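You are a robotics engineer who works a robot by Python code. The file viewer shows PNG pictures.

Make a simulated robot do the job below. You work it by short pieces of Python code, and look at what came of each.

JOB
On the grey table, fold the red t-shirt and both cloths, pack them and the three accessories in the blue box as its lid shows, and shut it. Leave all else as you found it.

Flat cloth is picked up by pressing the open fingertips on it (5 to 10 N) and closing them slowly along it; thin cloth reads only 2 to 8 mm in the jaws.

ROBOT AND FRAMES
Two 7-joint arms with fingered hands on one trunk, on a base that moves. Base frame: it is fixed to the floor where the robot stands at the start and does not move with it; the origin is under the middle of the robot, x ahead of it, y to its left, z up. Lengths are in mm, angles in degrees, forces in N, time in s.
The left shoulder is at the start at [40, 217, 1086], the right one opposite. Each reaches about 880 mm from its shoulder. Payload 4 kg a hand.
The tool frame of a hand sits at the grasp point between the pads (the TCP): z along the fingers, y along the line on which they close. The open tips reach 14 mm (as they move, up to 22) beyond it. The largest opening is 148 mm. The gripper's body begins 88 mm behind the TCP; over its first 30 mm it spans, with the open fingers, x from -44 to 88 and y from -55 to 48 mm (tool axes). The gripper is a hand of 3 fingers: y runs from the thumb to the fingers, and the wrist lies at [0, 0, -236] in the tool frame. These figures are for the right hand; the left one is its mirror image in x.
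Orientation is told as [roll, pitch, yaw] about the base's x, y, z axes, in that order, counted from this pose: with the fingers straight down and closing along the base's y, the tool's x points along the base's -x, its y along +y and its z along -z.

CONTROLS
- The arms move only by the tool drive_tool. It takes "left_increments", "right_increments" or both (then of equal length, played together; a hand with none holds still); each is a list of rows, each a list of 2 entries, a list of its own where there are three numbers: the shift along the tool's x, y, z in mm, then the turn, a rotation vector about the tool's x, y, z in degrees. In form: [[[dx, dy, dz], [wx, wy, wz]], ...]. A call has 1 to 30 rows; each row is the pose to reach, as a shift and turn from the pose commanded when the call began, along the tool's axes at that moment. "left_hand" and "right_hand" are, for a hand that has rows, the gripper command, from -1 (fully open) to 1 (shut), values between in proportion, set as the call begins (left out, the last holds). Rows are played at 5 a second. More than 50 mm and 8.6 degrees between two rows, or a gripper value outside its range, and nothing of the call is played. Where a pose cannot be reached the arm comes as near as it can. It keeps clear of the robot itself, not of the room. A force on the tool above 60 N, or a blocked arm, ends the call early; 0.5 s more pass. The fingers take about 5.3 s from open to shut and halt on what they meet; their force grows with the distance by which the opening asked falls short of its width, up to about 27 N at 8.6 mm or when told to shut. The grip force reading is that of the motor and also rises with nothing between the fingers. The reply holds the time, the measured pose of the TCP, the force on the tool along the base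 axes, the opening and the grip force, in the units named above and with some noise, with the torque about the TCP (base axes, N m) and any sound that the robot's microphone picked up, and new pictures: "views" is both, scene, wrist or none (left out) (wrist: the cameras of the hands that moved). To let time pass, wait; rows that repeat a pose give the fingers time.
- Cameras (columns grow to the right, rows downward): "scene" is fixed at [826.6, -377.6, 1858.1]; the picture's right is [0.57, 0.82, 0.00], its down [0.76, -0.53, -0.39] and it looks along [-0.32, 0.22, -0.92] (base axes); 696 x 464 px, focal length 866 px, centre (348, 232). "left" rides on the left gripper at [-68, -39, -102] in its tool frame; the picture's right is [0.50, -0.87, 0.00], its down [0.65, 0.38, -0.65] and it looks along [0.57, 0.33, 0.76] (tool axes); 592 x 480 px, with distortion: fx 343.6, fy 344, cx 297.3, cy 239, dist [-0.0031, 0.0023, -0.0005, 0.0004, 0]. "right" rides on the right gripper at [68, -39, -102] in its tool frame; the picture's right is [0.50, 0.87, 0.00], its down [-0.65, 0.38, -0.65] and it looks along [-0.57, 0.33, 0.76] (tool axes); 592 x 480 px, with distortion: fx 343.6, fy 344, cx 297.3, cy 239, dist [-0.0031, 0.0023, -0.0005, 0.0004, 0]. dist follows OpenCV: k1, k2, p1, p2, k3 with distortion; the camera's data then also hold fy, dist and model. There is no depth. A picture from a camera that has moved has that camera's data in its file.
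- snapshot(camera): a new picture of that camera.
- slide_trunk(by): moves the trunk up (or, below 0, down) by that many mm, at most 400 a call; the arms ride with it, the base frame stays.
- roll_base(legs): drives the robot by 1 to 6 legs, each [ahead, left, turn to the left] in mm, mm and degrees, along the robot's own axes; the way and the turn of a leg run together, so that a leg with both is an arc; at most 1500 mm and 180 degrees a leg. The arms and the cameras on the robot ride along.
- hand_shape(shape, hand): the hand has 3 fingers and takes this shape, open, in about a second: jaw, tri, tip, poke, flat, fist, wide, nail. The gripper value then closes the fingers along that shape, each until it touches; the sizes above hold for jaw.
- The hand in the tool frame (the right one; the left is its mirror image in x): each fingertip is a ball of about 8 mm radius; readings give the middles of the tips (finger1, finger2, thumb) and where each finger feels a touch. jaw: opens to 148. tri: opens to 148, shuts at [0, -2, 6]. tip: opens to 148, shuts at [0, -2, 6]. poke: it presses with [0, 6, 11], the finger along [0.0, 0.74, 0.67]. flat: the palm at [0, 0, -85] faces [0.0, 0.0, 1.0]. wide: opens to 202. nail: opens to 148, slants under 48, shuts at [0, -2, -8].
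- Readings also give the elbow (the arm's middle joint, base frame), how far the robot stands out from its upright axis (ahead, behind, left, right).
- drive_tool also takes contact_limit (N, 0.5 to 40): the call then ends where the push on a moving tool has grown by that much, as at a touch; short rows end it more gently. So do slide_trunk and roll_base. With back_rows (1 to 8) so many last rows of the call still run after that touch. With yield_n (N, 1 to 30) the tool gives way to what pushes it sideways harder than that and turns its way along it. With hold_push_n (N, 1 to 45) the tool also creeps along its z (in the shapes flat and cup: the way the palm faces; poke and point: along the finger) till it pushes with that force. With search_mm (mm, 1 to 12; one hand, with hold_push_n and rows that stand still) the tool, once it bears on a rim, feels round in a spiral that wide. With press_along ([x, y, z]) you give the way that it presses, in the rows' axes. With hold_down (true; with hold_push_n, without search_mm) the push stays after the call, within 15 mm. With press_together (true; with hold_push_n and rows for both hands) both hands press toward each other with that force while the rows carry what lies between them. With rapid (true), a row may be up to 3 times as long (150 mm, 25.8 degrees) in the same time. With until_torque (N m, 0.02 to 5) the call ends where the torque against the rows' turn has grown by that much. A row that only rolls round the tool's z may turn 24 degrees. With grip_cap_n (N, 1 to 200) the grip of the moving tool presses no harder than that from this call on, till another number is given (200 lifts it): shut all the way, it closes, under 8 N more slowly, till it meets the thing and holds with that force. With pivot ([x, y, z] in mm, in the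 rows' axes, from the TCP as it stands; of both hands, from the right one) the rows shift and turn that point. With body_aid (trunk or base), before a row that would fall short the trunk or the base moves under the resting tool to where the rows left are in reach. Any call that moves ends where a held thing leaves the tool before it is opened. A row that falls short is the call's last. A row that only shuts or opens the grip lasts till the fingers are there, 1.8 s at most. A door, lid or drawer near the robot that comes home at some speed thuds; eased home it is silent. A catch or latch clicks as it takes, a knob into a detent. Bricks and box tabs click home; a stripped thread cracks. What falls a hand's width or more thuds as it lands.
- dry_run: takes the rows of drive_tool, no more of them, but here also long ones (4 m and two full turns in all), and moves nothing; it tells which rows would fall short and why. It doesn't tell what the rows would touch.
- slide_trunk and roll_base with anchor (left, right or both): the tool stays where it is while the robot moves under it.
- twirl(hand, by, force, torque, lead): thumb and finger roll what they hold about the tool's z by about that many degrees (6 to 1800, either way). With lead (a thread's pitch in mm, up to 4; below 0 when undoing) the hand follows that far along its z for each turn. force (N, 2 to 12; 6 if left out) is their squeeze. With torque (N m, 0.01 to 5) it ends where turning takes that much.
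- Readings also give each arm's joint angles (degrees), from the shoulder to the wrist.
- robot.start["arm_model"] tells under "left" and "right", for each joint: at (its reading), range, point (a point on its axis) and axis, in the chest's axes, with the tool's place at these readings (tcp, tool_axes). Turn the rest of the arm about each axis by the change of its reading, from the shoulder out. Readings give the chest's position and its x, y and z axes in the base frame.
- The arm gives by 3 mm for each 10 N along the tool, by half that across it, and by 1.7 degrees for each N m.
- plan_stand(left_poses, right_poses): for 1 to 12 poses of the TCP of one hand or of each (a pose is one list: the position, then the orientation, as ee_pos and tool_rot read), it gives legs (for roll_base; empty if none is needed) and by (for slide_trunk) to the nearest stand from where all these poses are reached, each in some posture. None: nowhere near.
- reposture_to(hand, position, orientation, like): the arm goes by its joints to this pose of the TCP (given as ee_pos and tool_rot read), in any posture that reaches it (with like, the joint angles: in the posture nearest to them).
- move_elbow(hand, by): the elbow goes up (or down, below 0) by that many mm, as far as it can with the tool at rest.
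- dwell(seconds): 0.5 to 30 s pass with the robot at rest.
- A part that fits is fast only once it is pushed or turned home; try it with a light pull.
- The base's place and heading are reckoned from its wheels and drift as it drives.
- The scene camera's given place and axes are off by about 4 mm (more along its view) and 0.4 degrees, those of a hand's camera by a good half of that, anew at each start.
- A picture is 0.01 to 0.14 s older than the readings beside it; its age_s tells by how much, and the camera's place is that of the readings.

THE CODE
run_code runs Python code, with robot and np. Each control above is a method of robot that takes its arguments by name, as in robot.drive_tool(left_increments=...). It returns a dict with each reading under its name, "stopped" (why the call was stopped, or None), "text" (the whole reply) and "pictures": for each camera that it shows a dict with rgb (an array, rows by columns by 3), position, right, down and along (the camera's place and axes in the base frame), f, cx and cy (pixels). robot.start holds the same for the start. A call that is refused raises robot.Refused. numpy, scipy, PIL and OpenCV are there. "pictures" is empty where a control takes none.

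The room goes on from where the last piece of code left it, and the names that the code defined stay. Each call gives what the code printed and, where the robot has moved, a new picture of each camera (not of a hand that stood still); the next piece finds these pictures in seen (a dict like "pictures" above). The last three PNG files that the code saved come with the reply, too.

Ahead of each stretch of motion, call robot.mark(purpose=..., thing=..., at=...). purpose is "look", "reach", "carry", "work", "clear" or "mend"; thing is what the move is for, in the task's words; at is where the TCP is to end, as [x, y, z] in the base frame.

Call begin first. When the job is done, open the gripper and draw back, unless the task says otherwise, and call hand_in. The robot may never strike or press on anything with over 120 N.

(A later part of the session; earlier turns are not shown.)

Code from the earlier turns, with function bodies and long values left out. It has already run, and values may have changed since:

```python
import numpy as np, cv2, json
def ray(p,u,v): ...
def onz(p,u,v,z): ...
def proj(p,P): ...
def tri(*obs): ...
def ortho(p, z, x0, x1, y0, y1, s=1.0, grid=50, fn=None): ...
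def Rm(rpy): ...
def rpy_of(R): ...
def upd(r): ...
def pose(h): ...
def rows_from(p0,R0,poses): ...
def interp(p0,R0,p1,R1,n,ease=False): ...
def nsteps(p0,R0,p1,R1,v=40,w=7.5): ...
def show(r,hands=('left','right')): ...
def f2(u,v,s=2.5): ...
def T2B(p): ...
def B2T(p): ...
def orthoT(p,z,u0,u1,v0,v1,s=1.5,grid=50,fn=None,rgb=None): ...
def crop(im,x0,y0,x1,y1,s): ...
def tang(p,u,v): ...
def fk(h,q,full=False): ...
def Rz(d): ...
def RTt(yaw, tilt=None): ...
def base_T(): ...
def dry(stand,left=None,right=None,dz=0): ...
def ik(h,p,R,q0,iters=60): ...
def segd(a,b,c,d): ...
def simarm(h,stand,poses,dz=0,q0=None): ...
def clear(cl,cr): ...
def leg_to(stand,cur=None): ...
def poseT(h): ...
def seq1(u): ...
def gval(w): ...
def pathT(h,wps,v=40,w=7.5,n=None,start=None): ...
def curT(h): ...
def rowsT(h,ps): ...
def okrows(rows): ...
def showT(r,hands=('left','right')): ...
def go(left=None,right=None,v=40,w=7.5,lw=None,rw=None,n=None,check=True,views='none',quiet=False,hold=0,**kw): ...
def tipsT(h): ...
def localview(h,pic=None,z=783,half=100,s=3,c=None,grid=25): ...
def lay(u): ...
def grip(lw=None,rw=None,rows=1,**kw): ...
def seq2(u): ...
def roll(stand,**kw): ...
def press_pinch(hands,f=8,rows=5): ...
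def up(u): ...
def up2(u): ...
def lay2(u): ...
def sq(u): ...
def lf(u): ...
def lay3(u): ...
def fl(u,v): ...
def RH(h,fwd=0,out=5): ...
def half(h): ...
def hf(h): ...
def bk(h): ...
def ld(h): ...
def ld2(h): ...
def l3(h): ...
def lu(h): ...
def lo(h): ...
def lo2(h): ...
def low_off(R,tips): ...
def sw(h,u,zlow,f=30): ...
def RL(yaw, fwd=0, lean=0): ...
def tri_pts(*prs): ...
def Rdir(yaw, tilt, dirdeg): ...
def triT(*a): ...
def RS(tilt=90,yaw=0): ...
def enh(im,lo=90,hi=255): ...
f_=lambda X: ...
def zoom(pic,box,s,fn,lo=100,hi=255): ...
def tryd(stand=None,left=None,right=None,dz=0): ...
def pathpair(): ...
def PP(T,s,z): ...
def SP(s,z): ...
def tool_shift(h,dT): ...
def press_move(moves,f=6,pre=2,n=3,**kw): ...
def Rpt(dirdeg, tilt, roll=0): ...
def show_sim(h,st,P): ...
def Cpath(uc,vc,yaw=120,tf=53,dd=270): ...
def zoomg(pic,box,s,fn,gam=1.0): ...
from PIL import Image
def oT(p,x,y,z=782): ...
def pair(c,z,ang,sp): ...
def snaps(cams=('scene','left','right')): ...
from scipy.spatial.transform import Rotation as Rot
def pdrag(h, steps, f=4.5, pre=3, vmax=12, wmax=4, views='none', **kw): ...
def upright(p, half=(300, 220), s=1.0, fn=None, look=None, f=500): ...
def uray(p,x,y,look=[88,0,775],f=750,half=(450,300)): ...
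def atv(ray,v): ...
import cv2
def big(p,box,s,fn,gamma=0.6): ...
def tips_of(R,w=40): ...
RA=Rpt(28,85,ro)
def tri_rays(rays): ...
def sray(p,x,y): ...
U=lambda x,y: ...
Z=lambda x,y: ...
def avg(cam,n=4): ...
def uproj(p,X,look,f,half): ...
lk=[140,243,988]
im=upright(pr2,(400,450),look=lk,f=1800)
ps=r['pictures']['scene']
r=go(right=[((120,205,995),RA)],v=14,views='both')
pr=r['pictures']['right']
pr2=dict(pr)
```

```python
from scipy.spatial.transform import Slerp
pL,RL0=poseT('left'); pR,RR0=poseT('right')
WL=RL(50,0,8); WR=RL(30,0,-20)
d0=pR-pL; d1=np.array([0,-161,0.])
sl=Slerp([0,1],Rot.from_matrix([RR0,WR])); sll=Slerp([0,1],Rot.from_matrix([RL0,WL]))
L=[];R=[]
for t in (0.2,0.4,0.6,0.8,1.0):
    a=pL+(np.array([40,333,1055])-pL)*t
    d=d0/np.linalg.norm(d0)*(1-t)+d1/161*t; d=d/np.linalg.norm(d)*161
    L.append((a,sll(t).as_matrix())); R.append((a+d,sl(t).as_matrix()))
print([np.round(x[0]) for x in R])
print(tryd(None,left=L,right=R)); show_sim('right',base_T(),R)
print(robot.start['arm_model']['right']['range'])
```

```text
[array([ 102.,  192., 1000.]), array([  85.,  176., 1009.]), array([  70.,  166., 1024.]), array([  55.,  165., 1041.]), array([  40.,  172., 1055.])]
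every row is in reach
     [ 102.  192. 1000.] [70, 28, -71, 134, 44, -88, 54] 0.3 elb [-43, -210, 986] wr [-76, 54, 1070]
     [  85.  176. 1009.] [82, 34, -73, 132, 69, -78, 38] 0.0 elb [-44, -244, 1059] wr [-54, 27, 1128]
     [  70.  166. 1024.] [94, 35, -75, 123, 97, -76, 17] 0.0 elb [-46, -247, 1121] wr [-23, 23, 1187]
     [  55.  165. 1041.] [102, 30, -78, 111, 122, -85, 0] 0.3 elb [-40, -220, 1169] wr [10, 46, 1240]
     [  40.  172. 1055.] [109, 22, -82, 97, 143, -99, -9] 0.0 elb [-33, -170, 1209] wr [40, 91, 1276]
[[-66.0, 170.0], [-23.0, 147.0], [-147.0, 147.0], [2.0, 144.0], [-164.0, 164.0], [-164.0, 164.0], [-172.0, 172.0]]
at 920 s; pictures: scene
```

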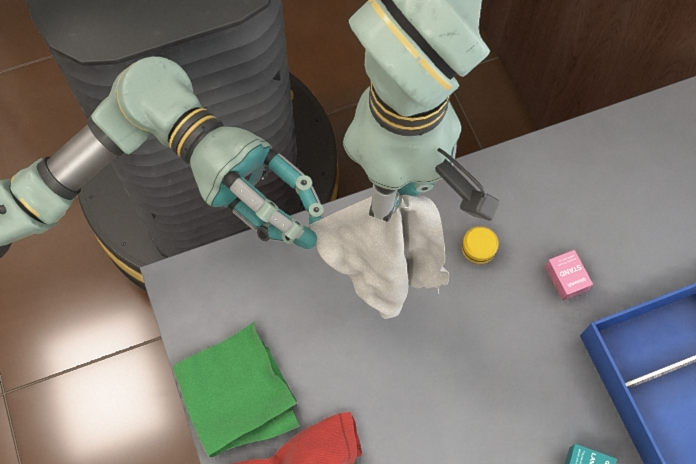

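```python
robot.mark(purpose='carry',thing='white cloth',at=T2B([40,253,1055]).tolist())
r=go(left=L,right=R,v=20,w=6,hold=2,views='both')
zoom(r['pictures']['scene'],(170,40,470,300),3,'/tmp/z3.png',0)
```

```text
t 924.3 stopped: None
  left [  39.6  334.3 1052.7] [-4.8  6.4 49.8] F [ 1.  -0.4 -0.9] w 0.0 g 27.4 q [ 126.   40. -106.  101.  -90.  105.  -17.] elb [-142.  580. 1260.]
  right [  40.3  174.6 1055.5] [17.2 -9.9 28.3] F [ 1.8 -1.  -3.1] w 0.0 g 26.6 q [ 108.   21.  -81.   97.  143. -100.   -8.] elb [ -34. -167. 1207.]
at 924 s; pictures: scene, right, left, z3.png
```

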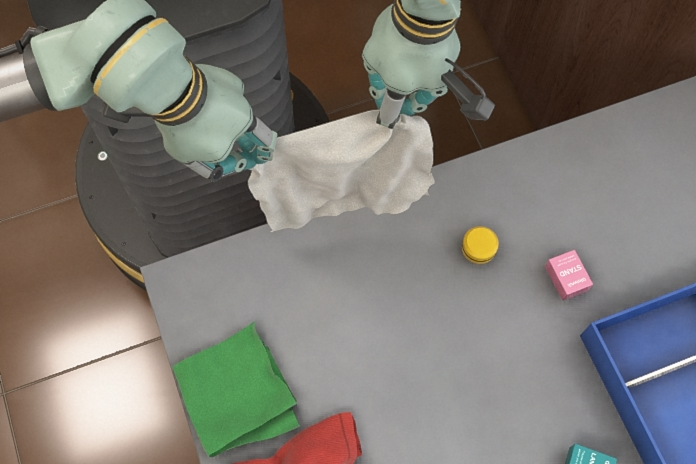

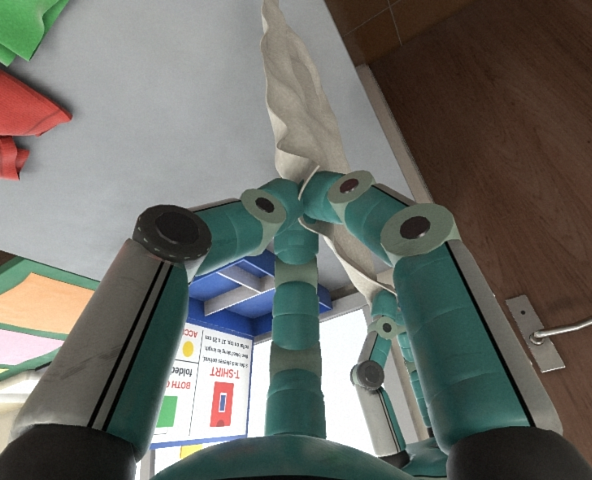

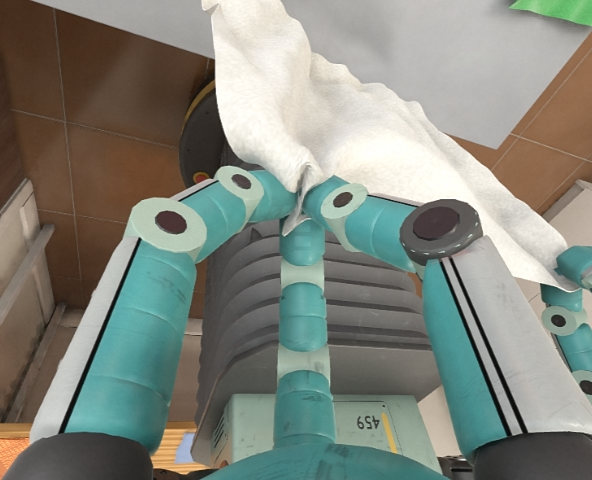

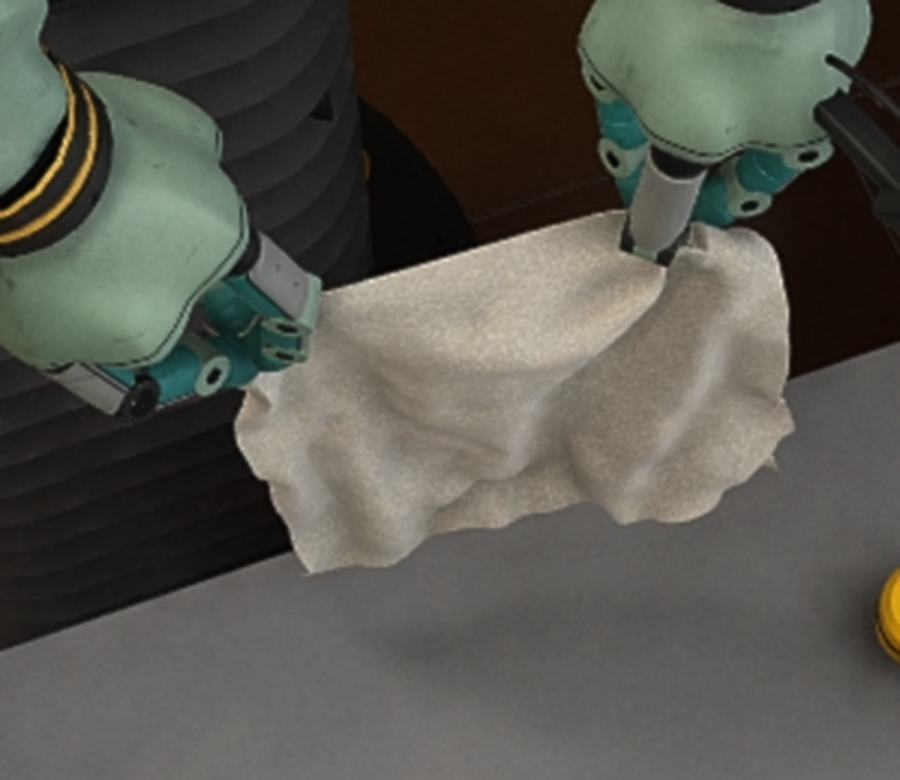

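```python
S=snaps(); ps,pl,pr=S['scene'],S['left'],S['right']
print('right lower',triT((ps,272,231),(pl,452,137)), triT((ps,272,231),(pr,268,0)))
print('left lower',triT((ps,434,183),(pl,203,8)),triT((ps,428,196),(pl,215,0)))
for z in (810,830,850): print(z,oT(ps,272,231,z),oT(ps,434,183,z),oT(ps,428,196,z))
Image.fromarray(pl['rgb']).resize((1184,960),Image.BICUBIC).crop((300,0,1184,640)).save('/tmp/z1.png')
```

```text
right lower (array([ 49. , 171.1, 891.9]), [11.6, 11.6]) (array([ 39.9, 182.7, 856.2]), [9.8, 9.8])
left lower (array([ 60.3, 385.5, 868.6]), [3.2, 3.2]) (array([ 62.1, 379.2, 838.2]), [3.3, 3.3])
810 [ 26.4 177.5 810. ] [ 38.5 403.9 810. ] [ 53.4 388.8 810. ]
830 [ 35.  176.3 830. ] [ 46.8 398.3 830. ] [ 61.4 383.5 830. ]
850 [ 43.5 175.  850. ] [ 55.2 392.7 850. ] [ 69.5 378.2 850. ]
at 925 s; pictures: z1.png
```

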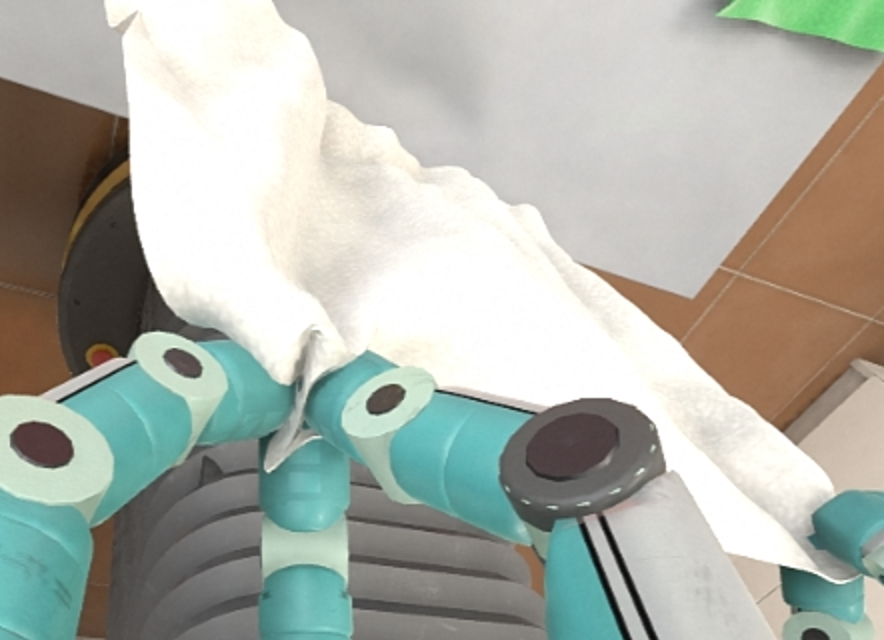

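```python
robot.mark(purpose='work',thing='white cloth',at=T2B([145,240,888]).tolist())
vl,vr=320,159
path=[(-32,1015),(-45,958),(12,948),(72,924),(125,897),(148,890)]
L=[((u,vl,z),WL) for u,z in path]; R=[((u,vr,z),WR) for u,z in path]
print(tryd(None,left=L,right=R))
r=go(left=L,right=R,v=22,views='both')
ps,pl,pr=r['pictures']['scene'],r['pictures']['left'],r['pictures']['right']
a=orthoT(ps,782,-50,300,50,500,2,50,fn='/tmp/o1.png')
```

```text
every row is in reach
t 929.4 stopped: None
  left [147.9 320.2 887.2] [-5.2  6.5 49.7] F [ 0.1 -0.3 -0.3] w 0.0 g 27.2 q [ 105.   31. -110.   83.  -95.   87.  -20.] elb [ -67.  533. 1168.]
  right [148.2 159.9 889.4] [17.4 -9.6 28.3] F [ 0.6 -0.9 -2.1] w 0.0 g 26.9 q [ 88.  18. -82.  80. 124. -95. -29.] elb [ -12. -152. 1084.]
at 929 s; pictures: scene, right, left, o1.png
```

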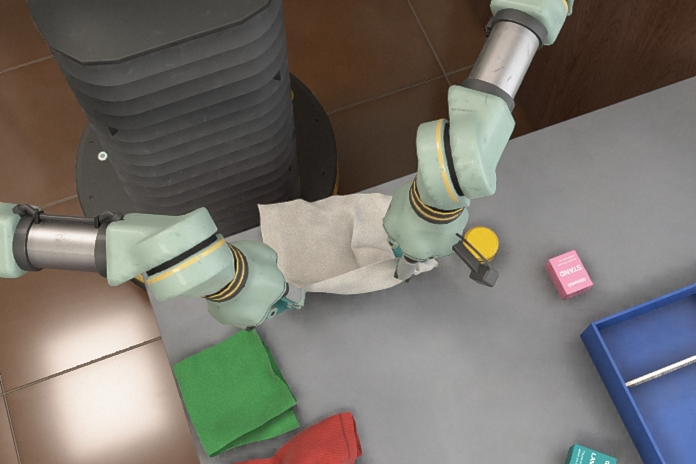

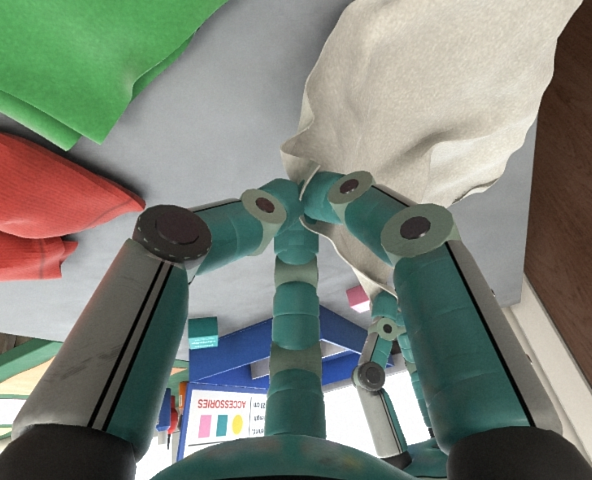

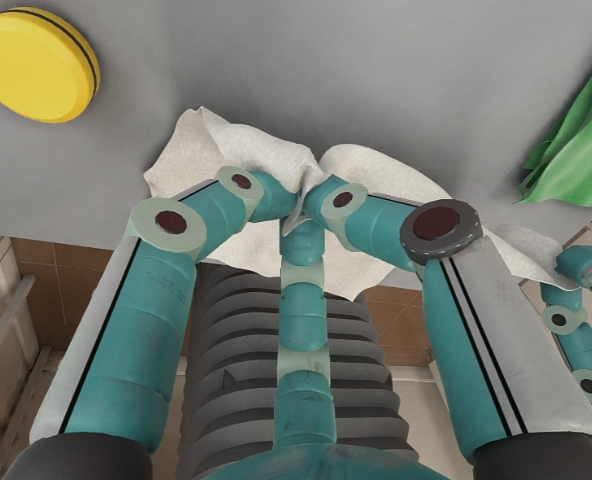

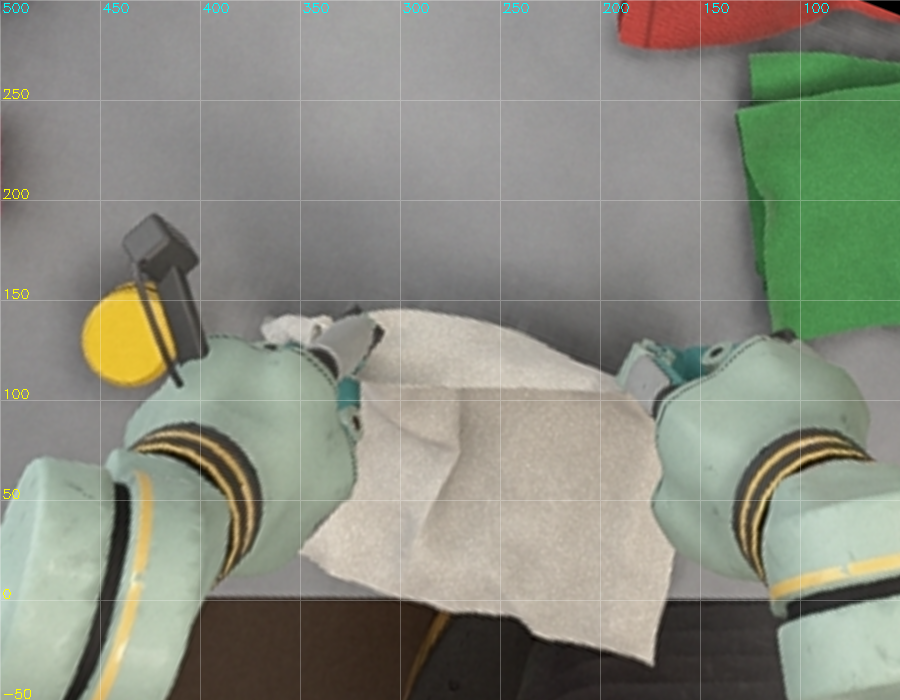

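```python
print('L corner',oT(pl,145,175),oT(pl,152,195),oT(pl,188,110),oT(pl,203,108))
WL2=RL(70,0,8); WR2=RL(50,0,-20)
r=go(left=[((150,323,887),WL2)],right=[((207,173,888),WR2)],v=12,views='both')
ps,pl,pr=r['pictures']['scene'],r['pictures']['left'],r['pictures']['right']
a=orthoT(ps,782,-50,300,50,500,2,50,fn='/tmp/o1.png')
Image.fromarray(np.hstack([localview('left',pl,half=110,s=2.5,c=(90,330)),localview('right',pr,half=110,s=2.5,c=(110,220))])).save('/tmp/z2.png')
```

```text
L corner [ 78.9 386.4 782. ] [ 63.8 381.  782. ] [129.9 366.6 782. ] [133.6 358.7 782. ]
t 931.4 stopped: None
  left [149.5 323.5 884.6] [-2.7  7.7 69.5] F [ 0.3 -0.8 -1.8] w 0.0 g 27.0 q [ 105.   32. -110.   83.  -96.   88.   -1.] elb [ -67.  534. 1165.]
  right [207.4 174.4 887.7] [ 13.1 -14.9  48.1] F [ 0.7 -1.2 -2.5] w 0.0 g 27.0 q [  86.    9.  -76.   57.  124. -101.  -60.] elb [  -4.  -92. 1076.]
at 931 s; pictures: scene, right, left, o1.png, z2.png
```

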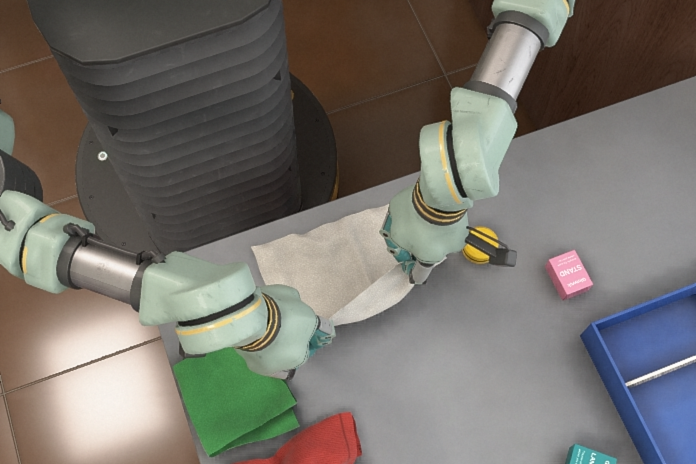

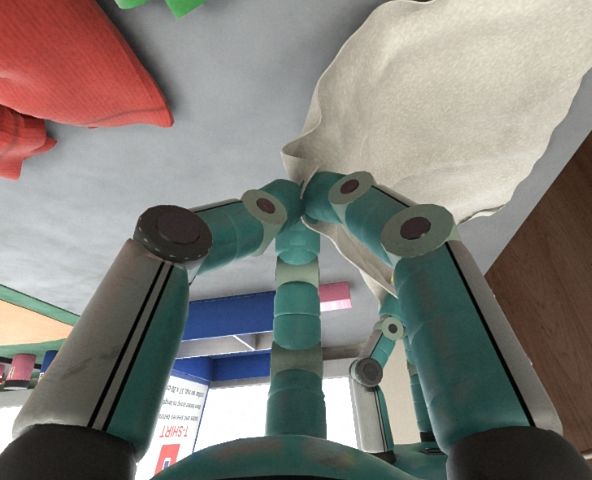

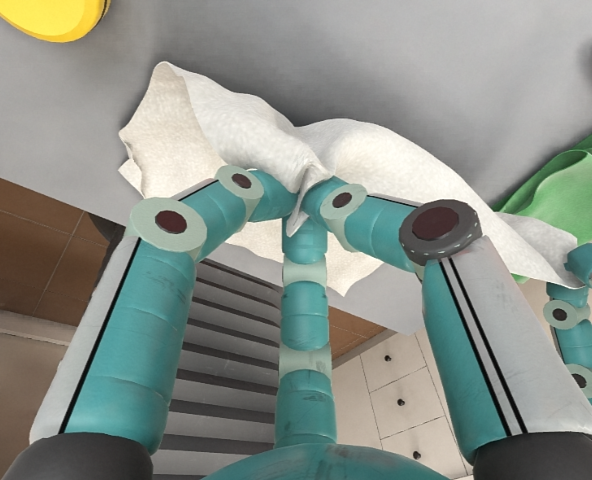

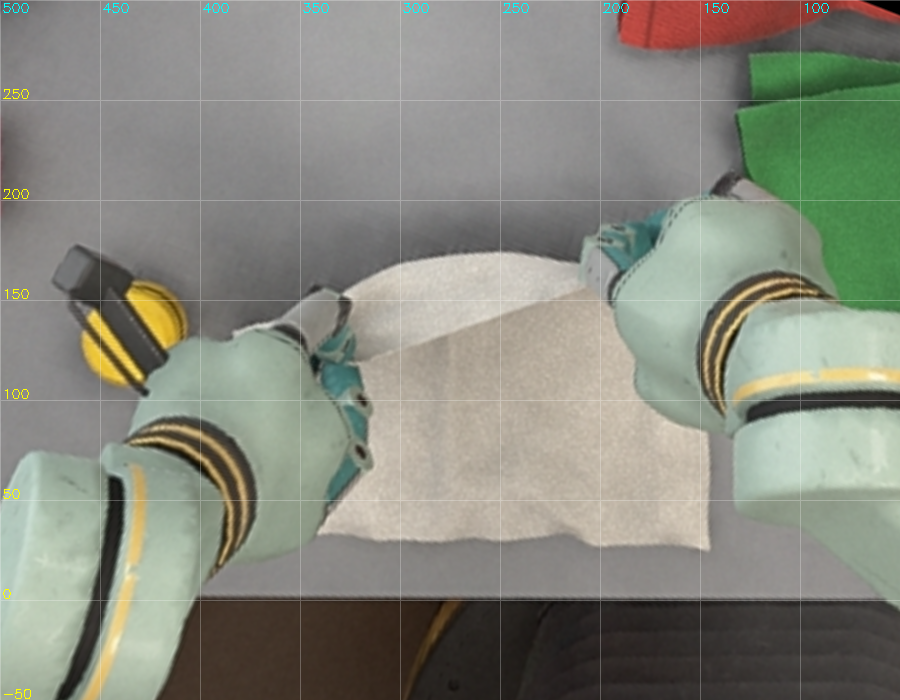

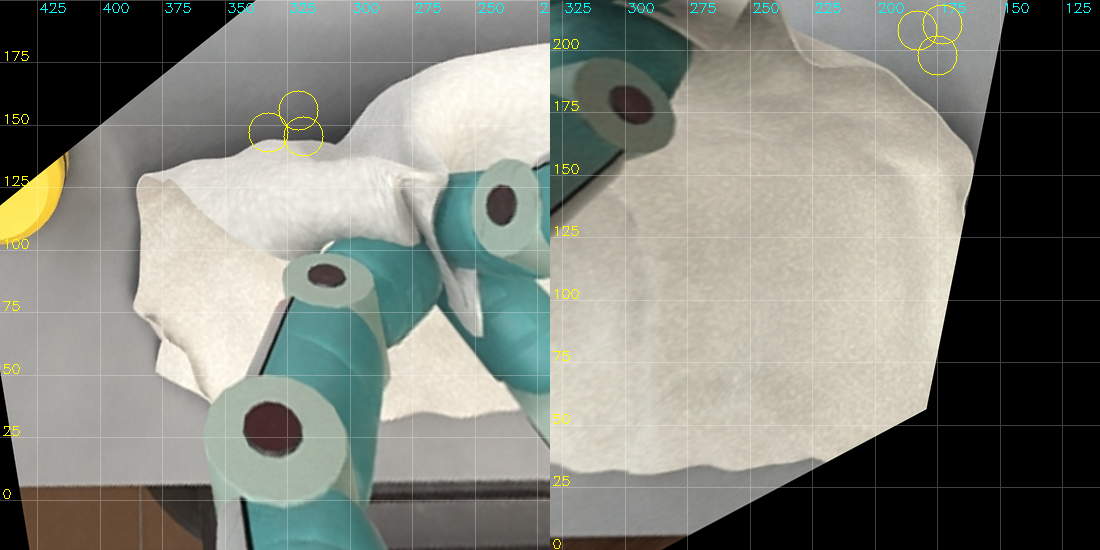

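```python
robot.mark(purpose='work',thing='white cloth',at=T2B([48,250,807]).tolist())
Lp=[(125,327,880),(95,330,864),(68,331,842),(48,332,820),(53,332,808)]
Rp=[(160,171,890),(112,171,876),(68,171,850),(34,172,822),(40,172,808)]
yl=[62,56,50,46,46]; yr=[42,36,30,26,26]; fw=[3,8,14,18,18]; ln=[-18,-15,-12,-10,-10]
L=[(p,RL(y,f,8)) for p,y,f in zip(Lp,yl,fw)]; R=[(p,RL(y,f,l)) for p,y,f,l in zip(Rp,yr,fw,ln)]
print([round(float(np.linalg.norm(np.subtract(a,b)))) for a,b in zip(Lp,Rp)])
t=tryd(None,left=L,right=R); print(t); show_sim('right',base_T(),R)
if t.startswith('every'):
    r=go(left=L,right=R,v=20,views='both')
    ps,pl,pr=r['pictures']['scene'],r['pictures']['left'],r['pictures']['right']
    a=orthoT(ps,784,-50,300,50,500,2,50,fn='/tmp/o1.png')
```

```text
[160, 160, 160, 161, 161]
every row is in reach
     [160 171 890] [87, 16, -80, 78, 120, -96, -41] 0.1 elb [-5, -133, 1079] wr [148, 98, 1114]
     [112 171 876] [88, 20, -86, 96, 112, -93, -22] 0.0 elb [-9, -154, 1083] wr [80, 110, 1101]
     [ 68 171 850] [88, 20, -92, 110, 101, -92, -1] 0.1 elb [-9, -156, 1082] wr [12, 122, 1074]
     [ 34 172 822] [87, 18, -97, 118, 92, -94, 16] 0.0 elb [-7, -145, 1073] wr [-38, 131, 1043]
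     [ 40 172 808] [85, 18, -97, 117, 90, -93, 15] 0.0 elb [-8, -146, 1060] wr [-32, 131, 1029]
t 934.4 stopped: None
  left [ 52.  331.8 805.5] [-18.3  -6.5  45.8] F [0.1 0.7 0.2] w 0.0 g 27.0 q [ 100.   46. -116.  124. -132.   69.   19.] elb [-116.  609. 1127.]
  right [ 39.6 172.8 808.3] [  0.6 -20.1  27.4] F [ 1.2 -0.3 -3.1] w 0.0 g 26.8 q [ 86.  17. -97. 116.  91. -94.  15.] elb [ -11. -144. 1063.]
at 934 s; pictures: scene, right, left, o1.png
```

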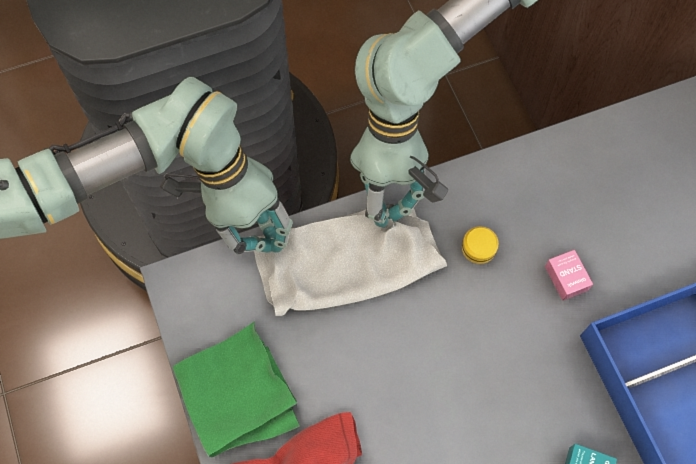

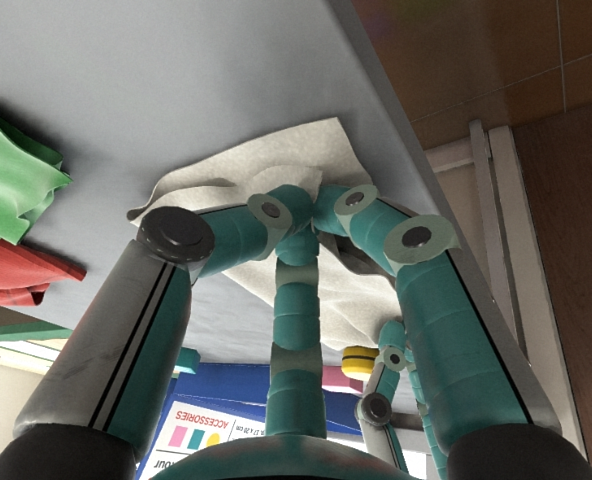

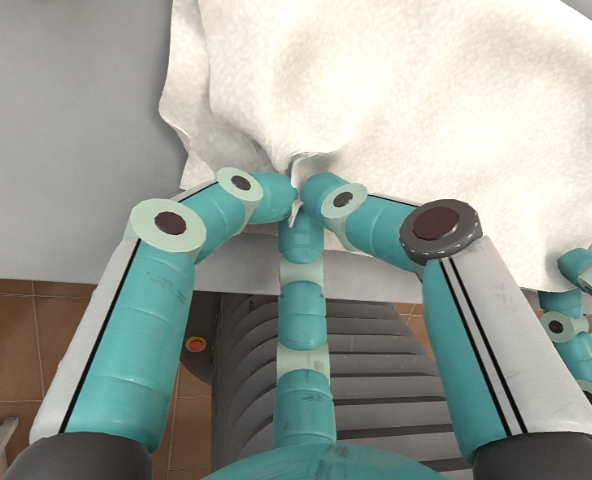

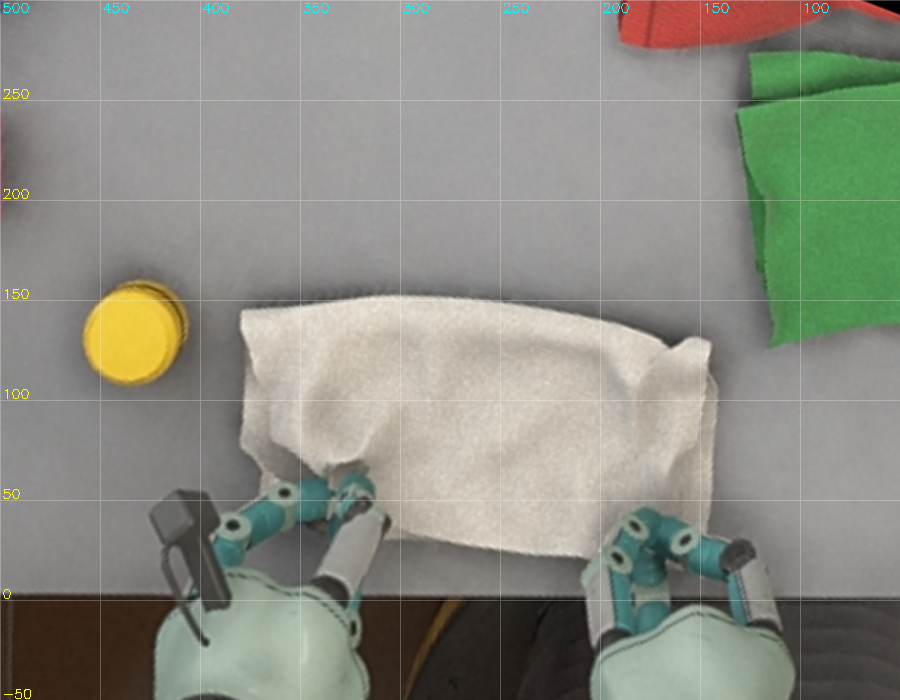

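```python
WL3=RL(46,18,8); WR3=RL(26,18,-10)
r=go(left=[((50,333,807),WL3)],right=[((49,173,807),WR3)],n=2,quiet=True)
robot.mark(purpose='clear',thing='white cloth',at=T2B([40,250,880]).tolist())
grip(44,44,rows=2)
r=go(left=[((38,340,845),WL3),((50,365,880),RL(46,5,3))],right=[((38,168,845),WR3),((50,140,880),RL(26,5,-5))],v=25,views='both')
ps,pl,pr=r['pictures']['scene'],r['pictures']['left'],r['pictures']['right']
a=orthoT(ps,784,-20,200,110,430,3,25,fn='/tmp/o1.png')
Image.fromarray(np.hstack([localview('left',pl,half=70,s=4,c=(75,345),z=786),localview('right',pr,half=70,s=4,c=(75,185),z=786)])).save('/tmp/z2.png')
```

```text
t 938.5 stopped: None
  left [ 49.  333.4 805.1] [-18.3  -6.5  45.8] F [-0.2  0.9 -0.7] w 45.6 g 0.1 q [ 100.   46. -117.  125. -132.   69.   20.] elb [-118.  611. 1127.]
  right [ 49.1 173.9 806.9] [  0.6 -20.1  27.4] F [ 0.5 -0.7 -2.8] w 44.8 g 0.0 q [ 85.  17. -97. 114.  91. -94.  13.] elb [ -11. -144. 1061.]
t 939.9 stopped: None
  left [ 48.7 364.6 877.9] [-5.6 -0.9 45.8] F [ 0.4  0.2 -0.2] w 45.1 g 0.2 q [ 113.   45. -117.  114. -106.   82.   -4.] elb [-124.  602. 1187.]
  right [ 50.3 140.8 880.2] [ 2.4 -6.5 25.9] F [ 1.2 -0.7 -2.5] w 44.3 g 0.0 q [ 97.  19. -94. 106. 120. -97.   2.] elb [ -15. -156. 1132.]
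at 940 s; pictures: scene, right, left, o1.png, z2.png
```

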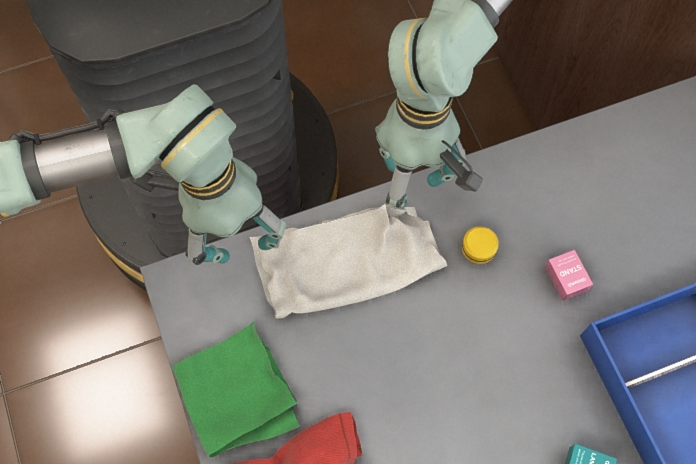

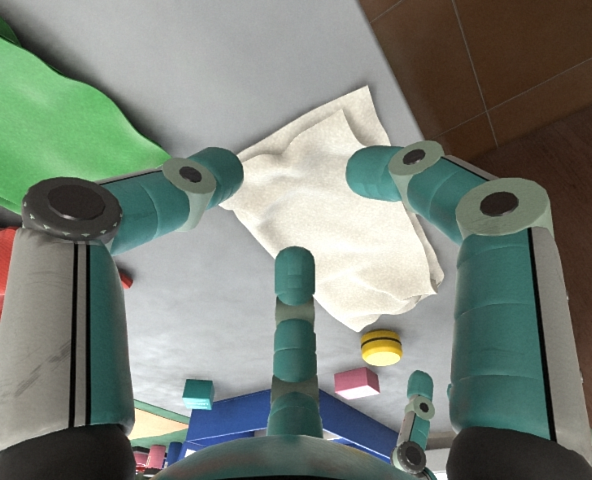

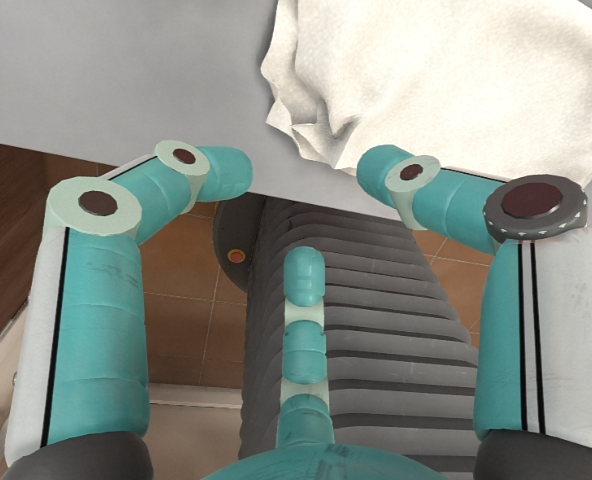

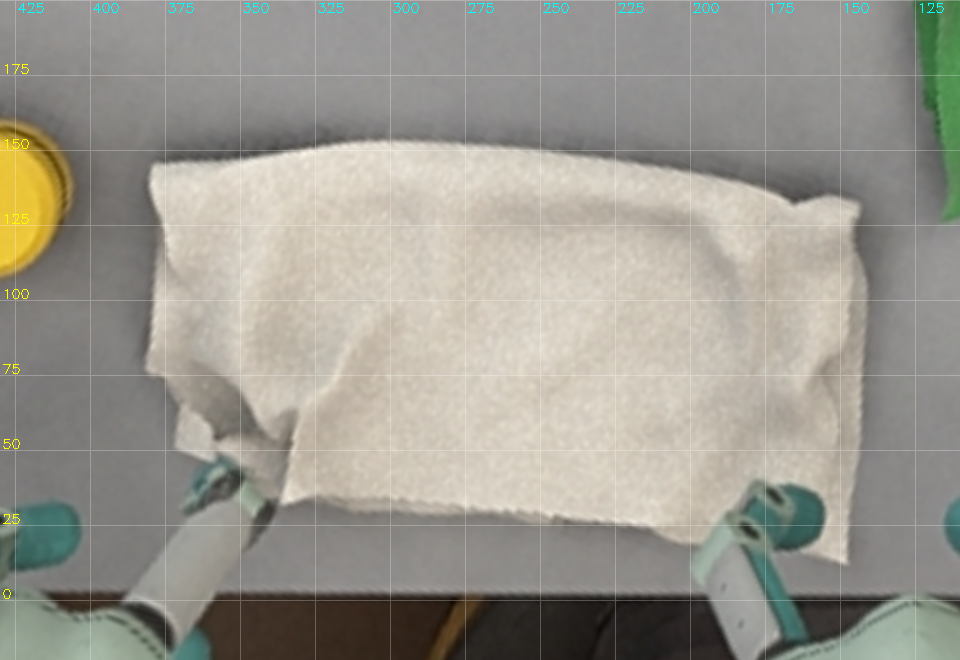

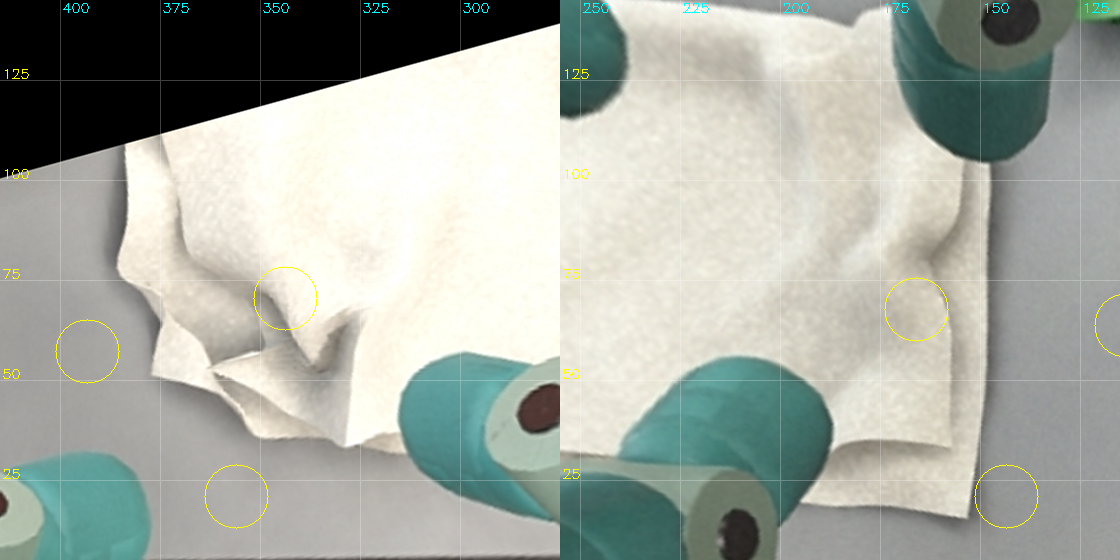

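```python
robot.mark(purpose='reach',thing='white cloth',at=T2B([76,224,800]).tolist())
L=[((47,381,840),RL(5)),((47,381,806),RL(-5))]; R=[((74,205,845),RL(55,0,-6)),((76,222,806),RL(58,0,-6))]
print(tryd(None,left=L,right=R))
r=go(left=L,right=R,rw=70,v=22,views='both')
pl=r['pictures']['left']
Image.fromarray(localview('left',pl,half=60,s=6,c=(60,365),z=788)).save('/tmp/z2.png')
print(tipsT('left'),tipsT('right'))
```

```text
every row is in reach
t 942.2 stopped: None
  left [ 45.5 380.8 803.3] [-0.3  0.4 -5.2] F [ 0.5  0.3 -0.8] w 45.1 g 0.1 q [ 106.   42. -124.  109. -106.   76.  -55.] elb [-104.  589. 1159.]
  right [ 76.2 222.2 805.5] [ 3.  -5.  57.8] F [ 1.1 -0.6 -1. ] w 69.9 g 0.0 q [  83.    6.  -89.   84.  115. -100.  -37.] elb [  -5.  -72. 1050.]
[array([ 72.8, 393. , 797.4]), array([ 21.1, 397.8, 797.5]), array([ 42.7, 351.2, 797.3])] [array([ 38.6, 202.3, 798.2]), array([ 76.8, 265.8, 804.3]), array([113.5, 199.8, 797.2])]
at 942 s; pictures: scene, right, left, z2.png
```

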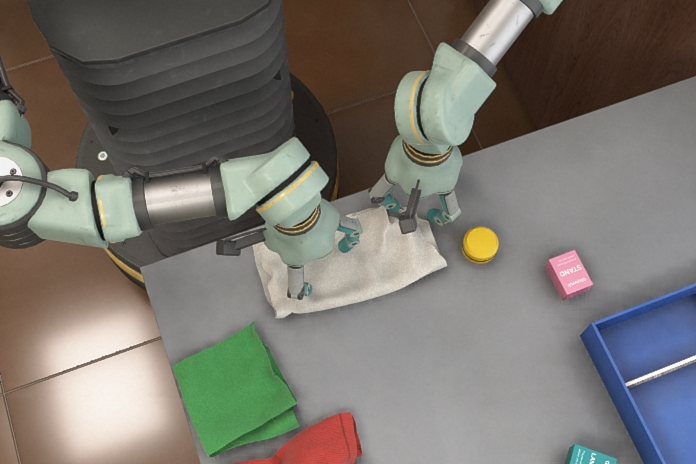

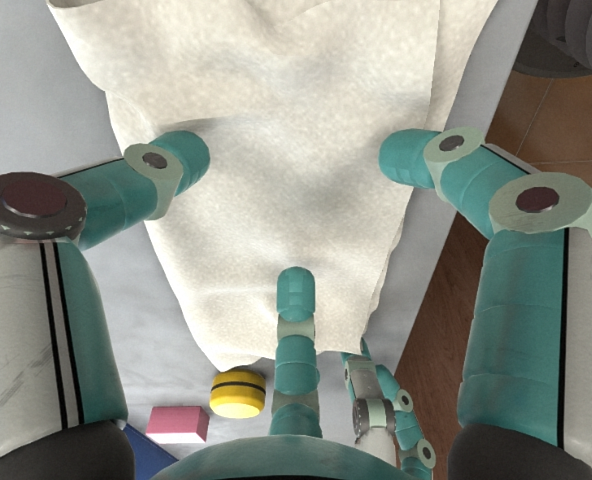

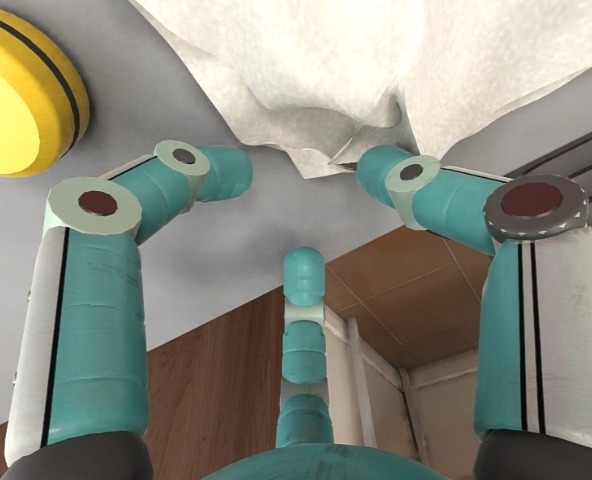

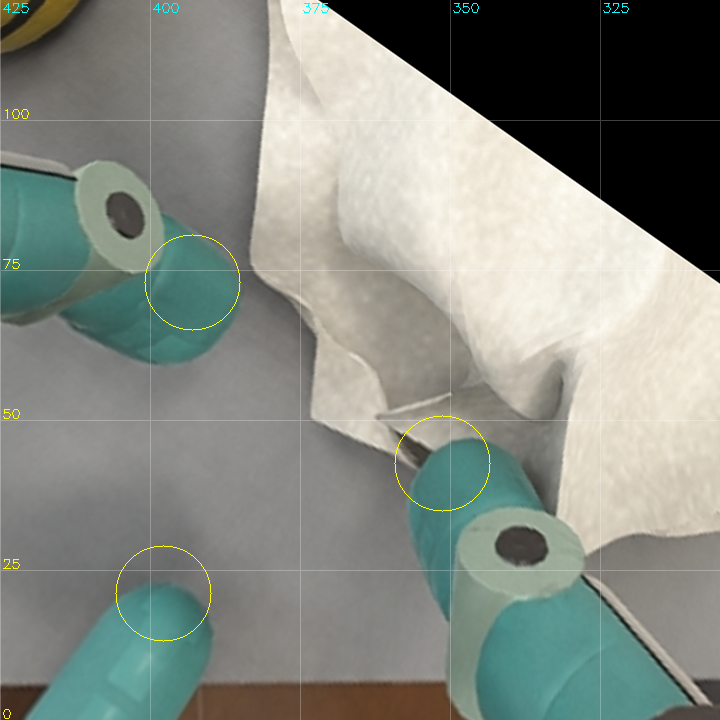

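```python
robot.mark(purpose='work',thing='white cloth',at=T2B([80,202,797]).tolist())
go(left=[((50,378,800),RL(-5))],right=[((76,222,800),RL(58,0,-6))],n=1,quiet=True)
r=press_move({'left':[-9,6,0],'right':[4,-20,0]},f=4,pre=4,n=5,views='wrist')
Image.fromarray(localview('left',r['pictures']['left'],half=60,s=6,c=(60,355),z=786)).save('/tmp/z2.png')
p=poseT('left')[0]
r=go(left=[((p[0],p[1],830),RL(-5)),((40,400,870),RL(10))],v=25,views='both')
Image.fromarray(localview('left',r['pictures']['left'],half=60,s=6,c=(70,345),z=786)).save('/tmp/z1.png')
a=orthoT(r['pictures']['scene'],784,-20,200,110,430,3,25,fn='/tmp/o1.png')
```

```text
t 945.3 stopped: None
  left [ 41.4 382.8 796. ] [-0.5 -0.1 -5.2] F [ 2.1 -1.1  4.5] w 44.6 g 0.1 q [ 106.   42. -124.  110. -108.   75.  -54.] elb [-105.  593. 1153.]
  right [ 79.4 205.3 797.7] [ 3.2 -4.7 57.7] F [0.4 2.1 5.3] w 68.9 g 0.1 q [  82.    8.  -89.   85.  114. -100.  -38.] elb [  -6.  -86. 1044.]
t 946.9 stopped: None
  left [ 38.7 400.5 867.8] [-0.   0.1 10.1] F [ 0.8  0.3 -0.4] w 44.3 g 0.1 q [ 114.   46. -122.  112. -104.   84.  -46.] elb [-131.  608. 1191.]
at 947 s; pictures: scene, right, left, z2.png, z1.png, o1.png
```

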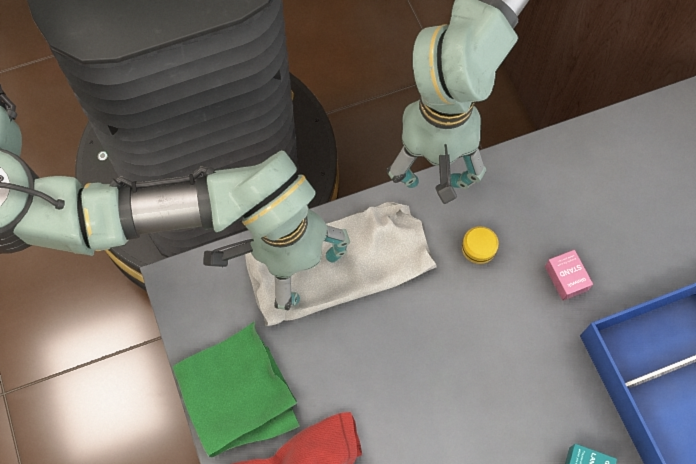

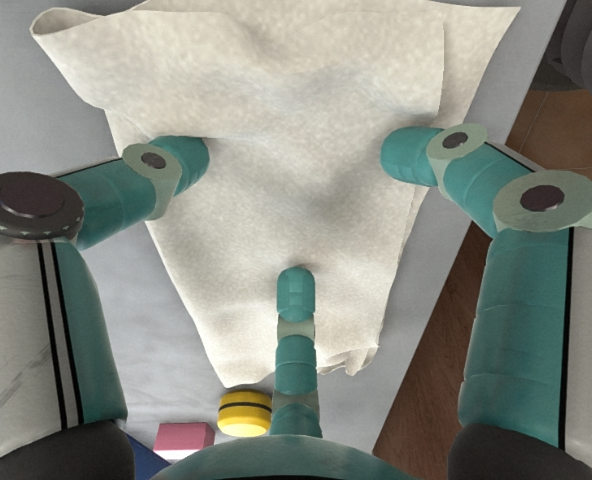

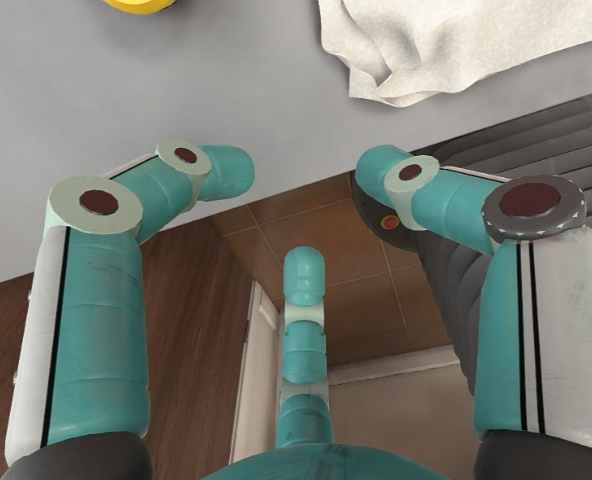

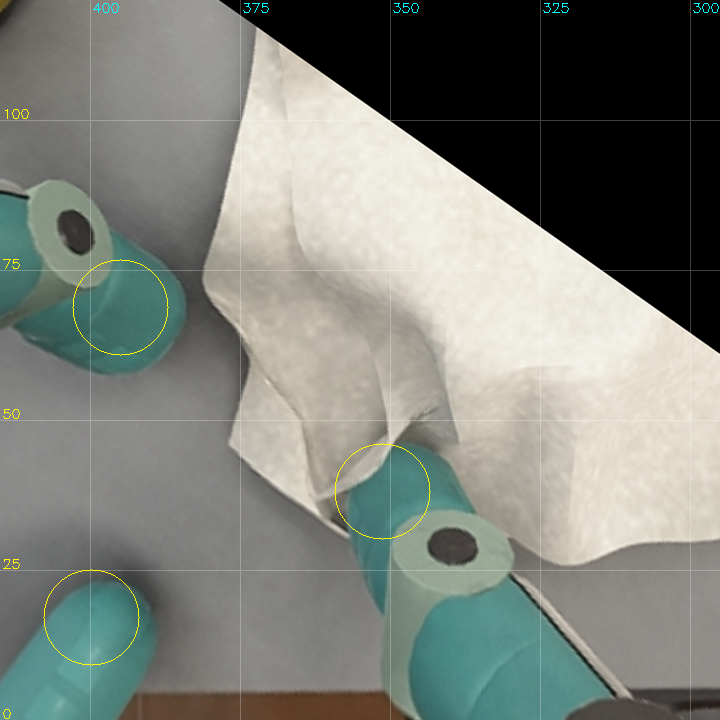

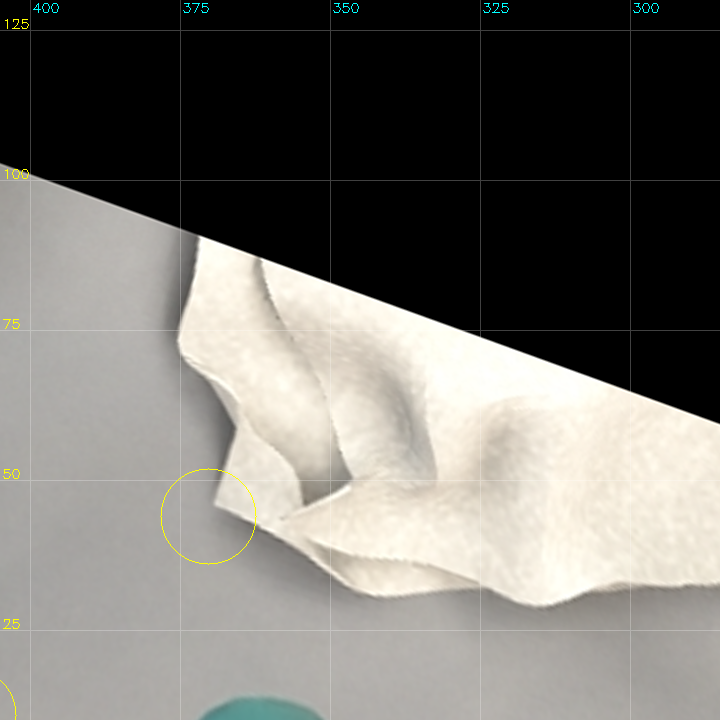

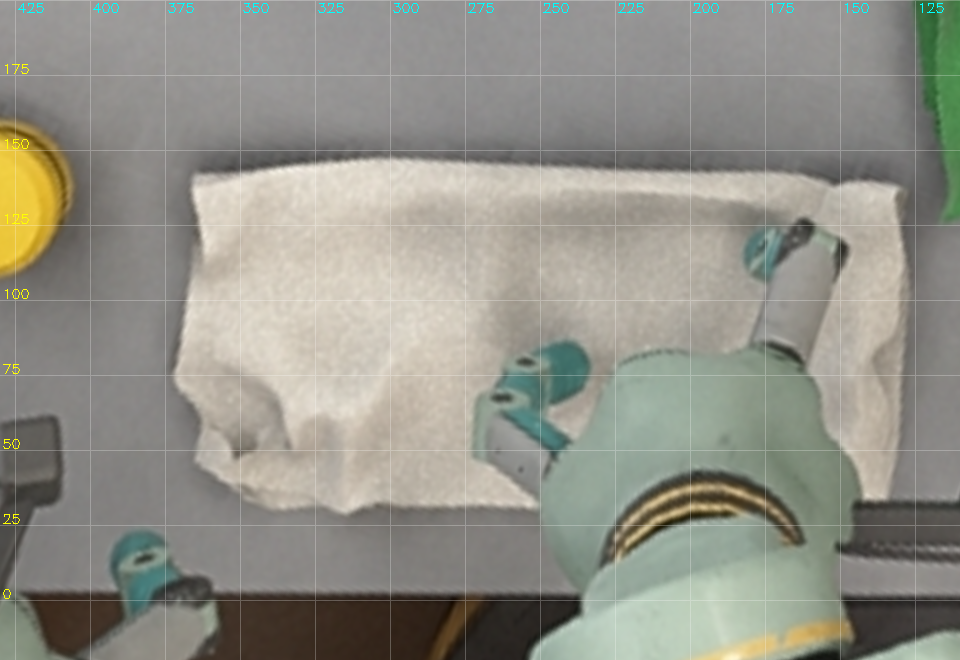

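```python
robot.mark(purpose='work',thing='white cloth',at=T2B([62,55,797]).tolist())
r=go(left=[((20,440,920),RL(25,0,2)),((-20,500,1000),RL(50,0,3))],right=[((80,215,812),RL(59,0,-3)),((82,232,799),RL(60))],v=35,quiet=True)
print(tipsT('right'))
r=pdrag('right',[(-14,-25,0),(-19,-175,0)],f=4.5,pre=3,vmax=11,views='both')
a=orthoT(r['pictures']['scene'],784,-20,200,-60,260,3,25,fn='/tmp/o1.png')
p=poseT('right')[0]
seq=[((p[0],p[1],840),RL(55)),((72,10,875),Rpt(110,25)),((72,-60,850),Rpt(95,60)),((72,-72,785),RS(90))]
print(tryd(None,right=seq)); show_sim('right',base_T(),seq)
```

```text
[array([ 45. , 208.1, 790.4]), array([ 81. , 274.9, 791.2]), array([120. , 209.7, 790.2])]
t 953.4 stopped: None
  right [ 62.9  57.5 795.5] [ 0.4 -0.3 59.8] F [1.  1.4 4.3] w 71.0 g 0.1 q [  84.   28.  -93.  103.  116. -103.  -40.] elb [ -30. -209. 1057.]
every row is in reach
     [ 63.  57. 840.] [90, 28, -93, 104, 122, -105, -34] 0.0 elb [-25, -207, 1093] wr [63, 57, 1076]
     [ 72  10 875] [87, 44, -87, 98, 136, -92, -29] 0.0 elb [-76, -295, 1081] wr [106, -84, 1089]
     [ 72 -60 850] [62, 60, -72, 87, 159, -79, -62] 0.0 elb [-167, -366, 1006] wr [90, -263, 968]
     [ 72 -72 785] [25, 31, -6, 61, 162, -122, -51] 1.4 elb [-200, -253, 822] wr [72, -308, 785]
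at 953 s; pictures: scene, right, left, o1.png
```

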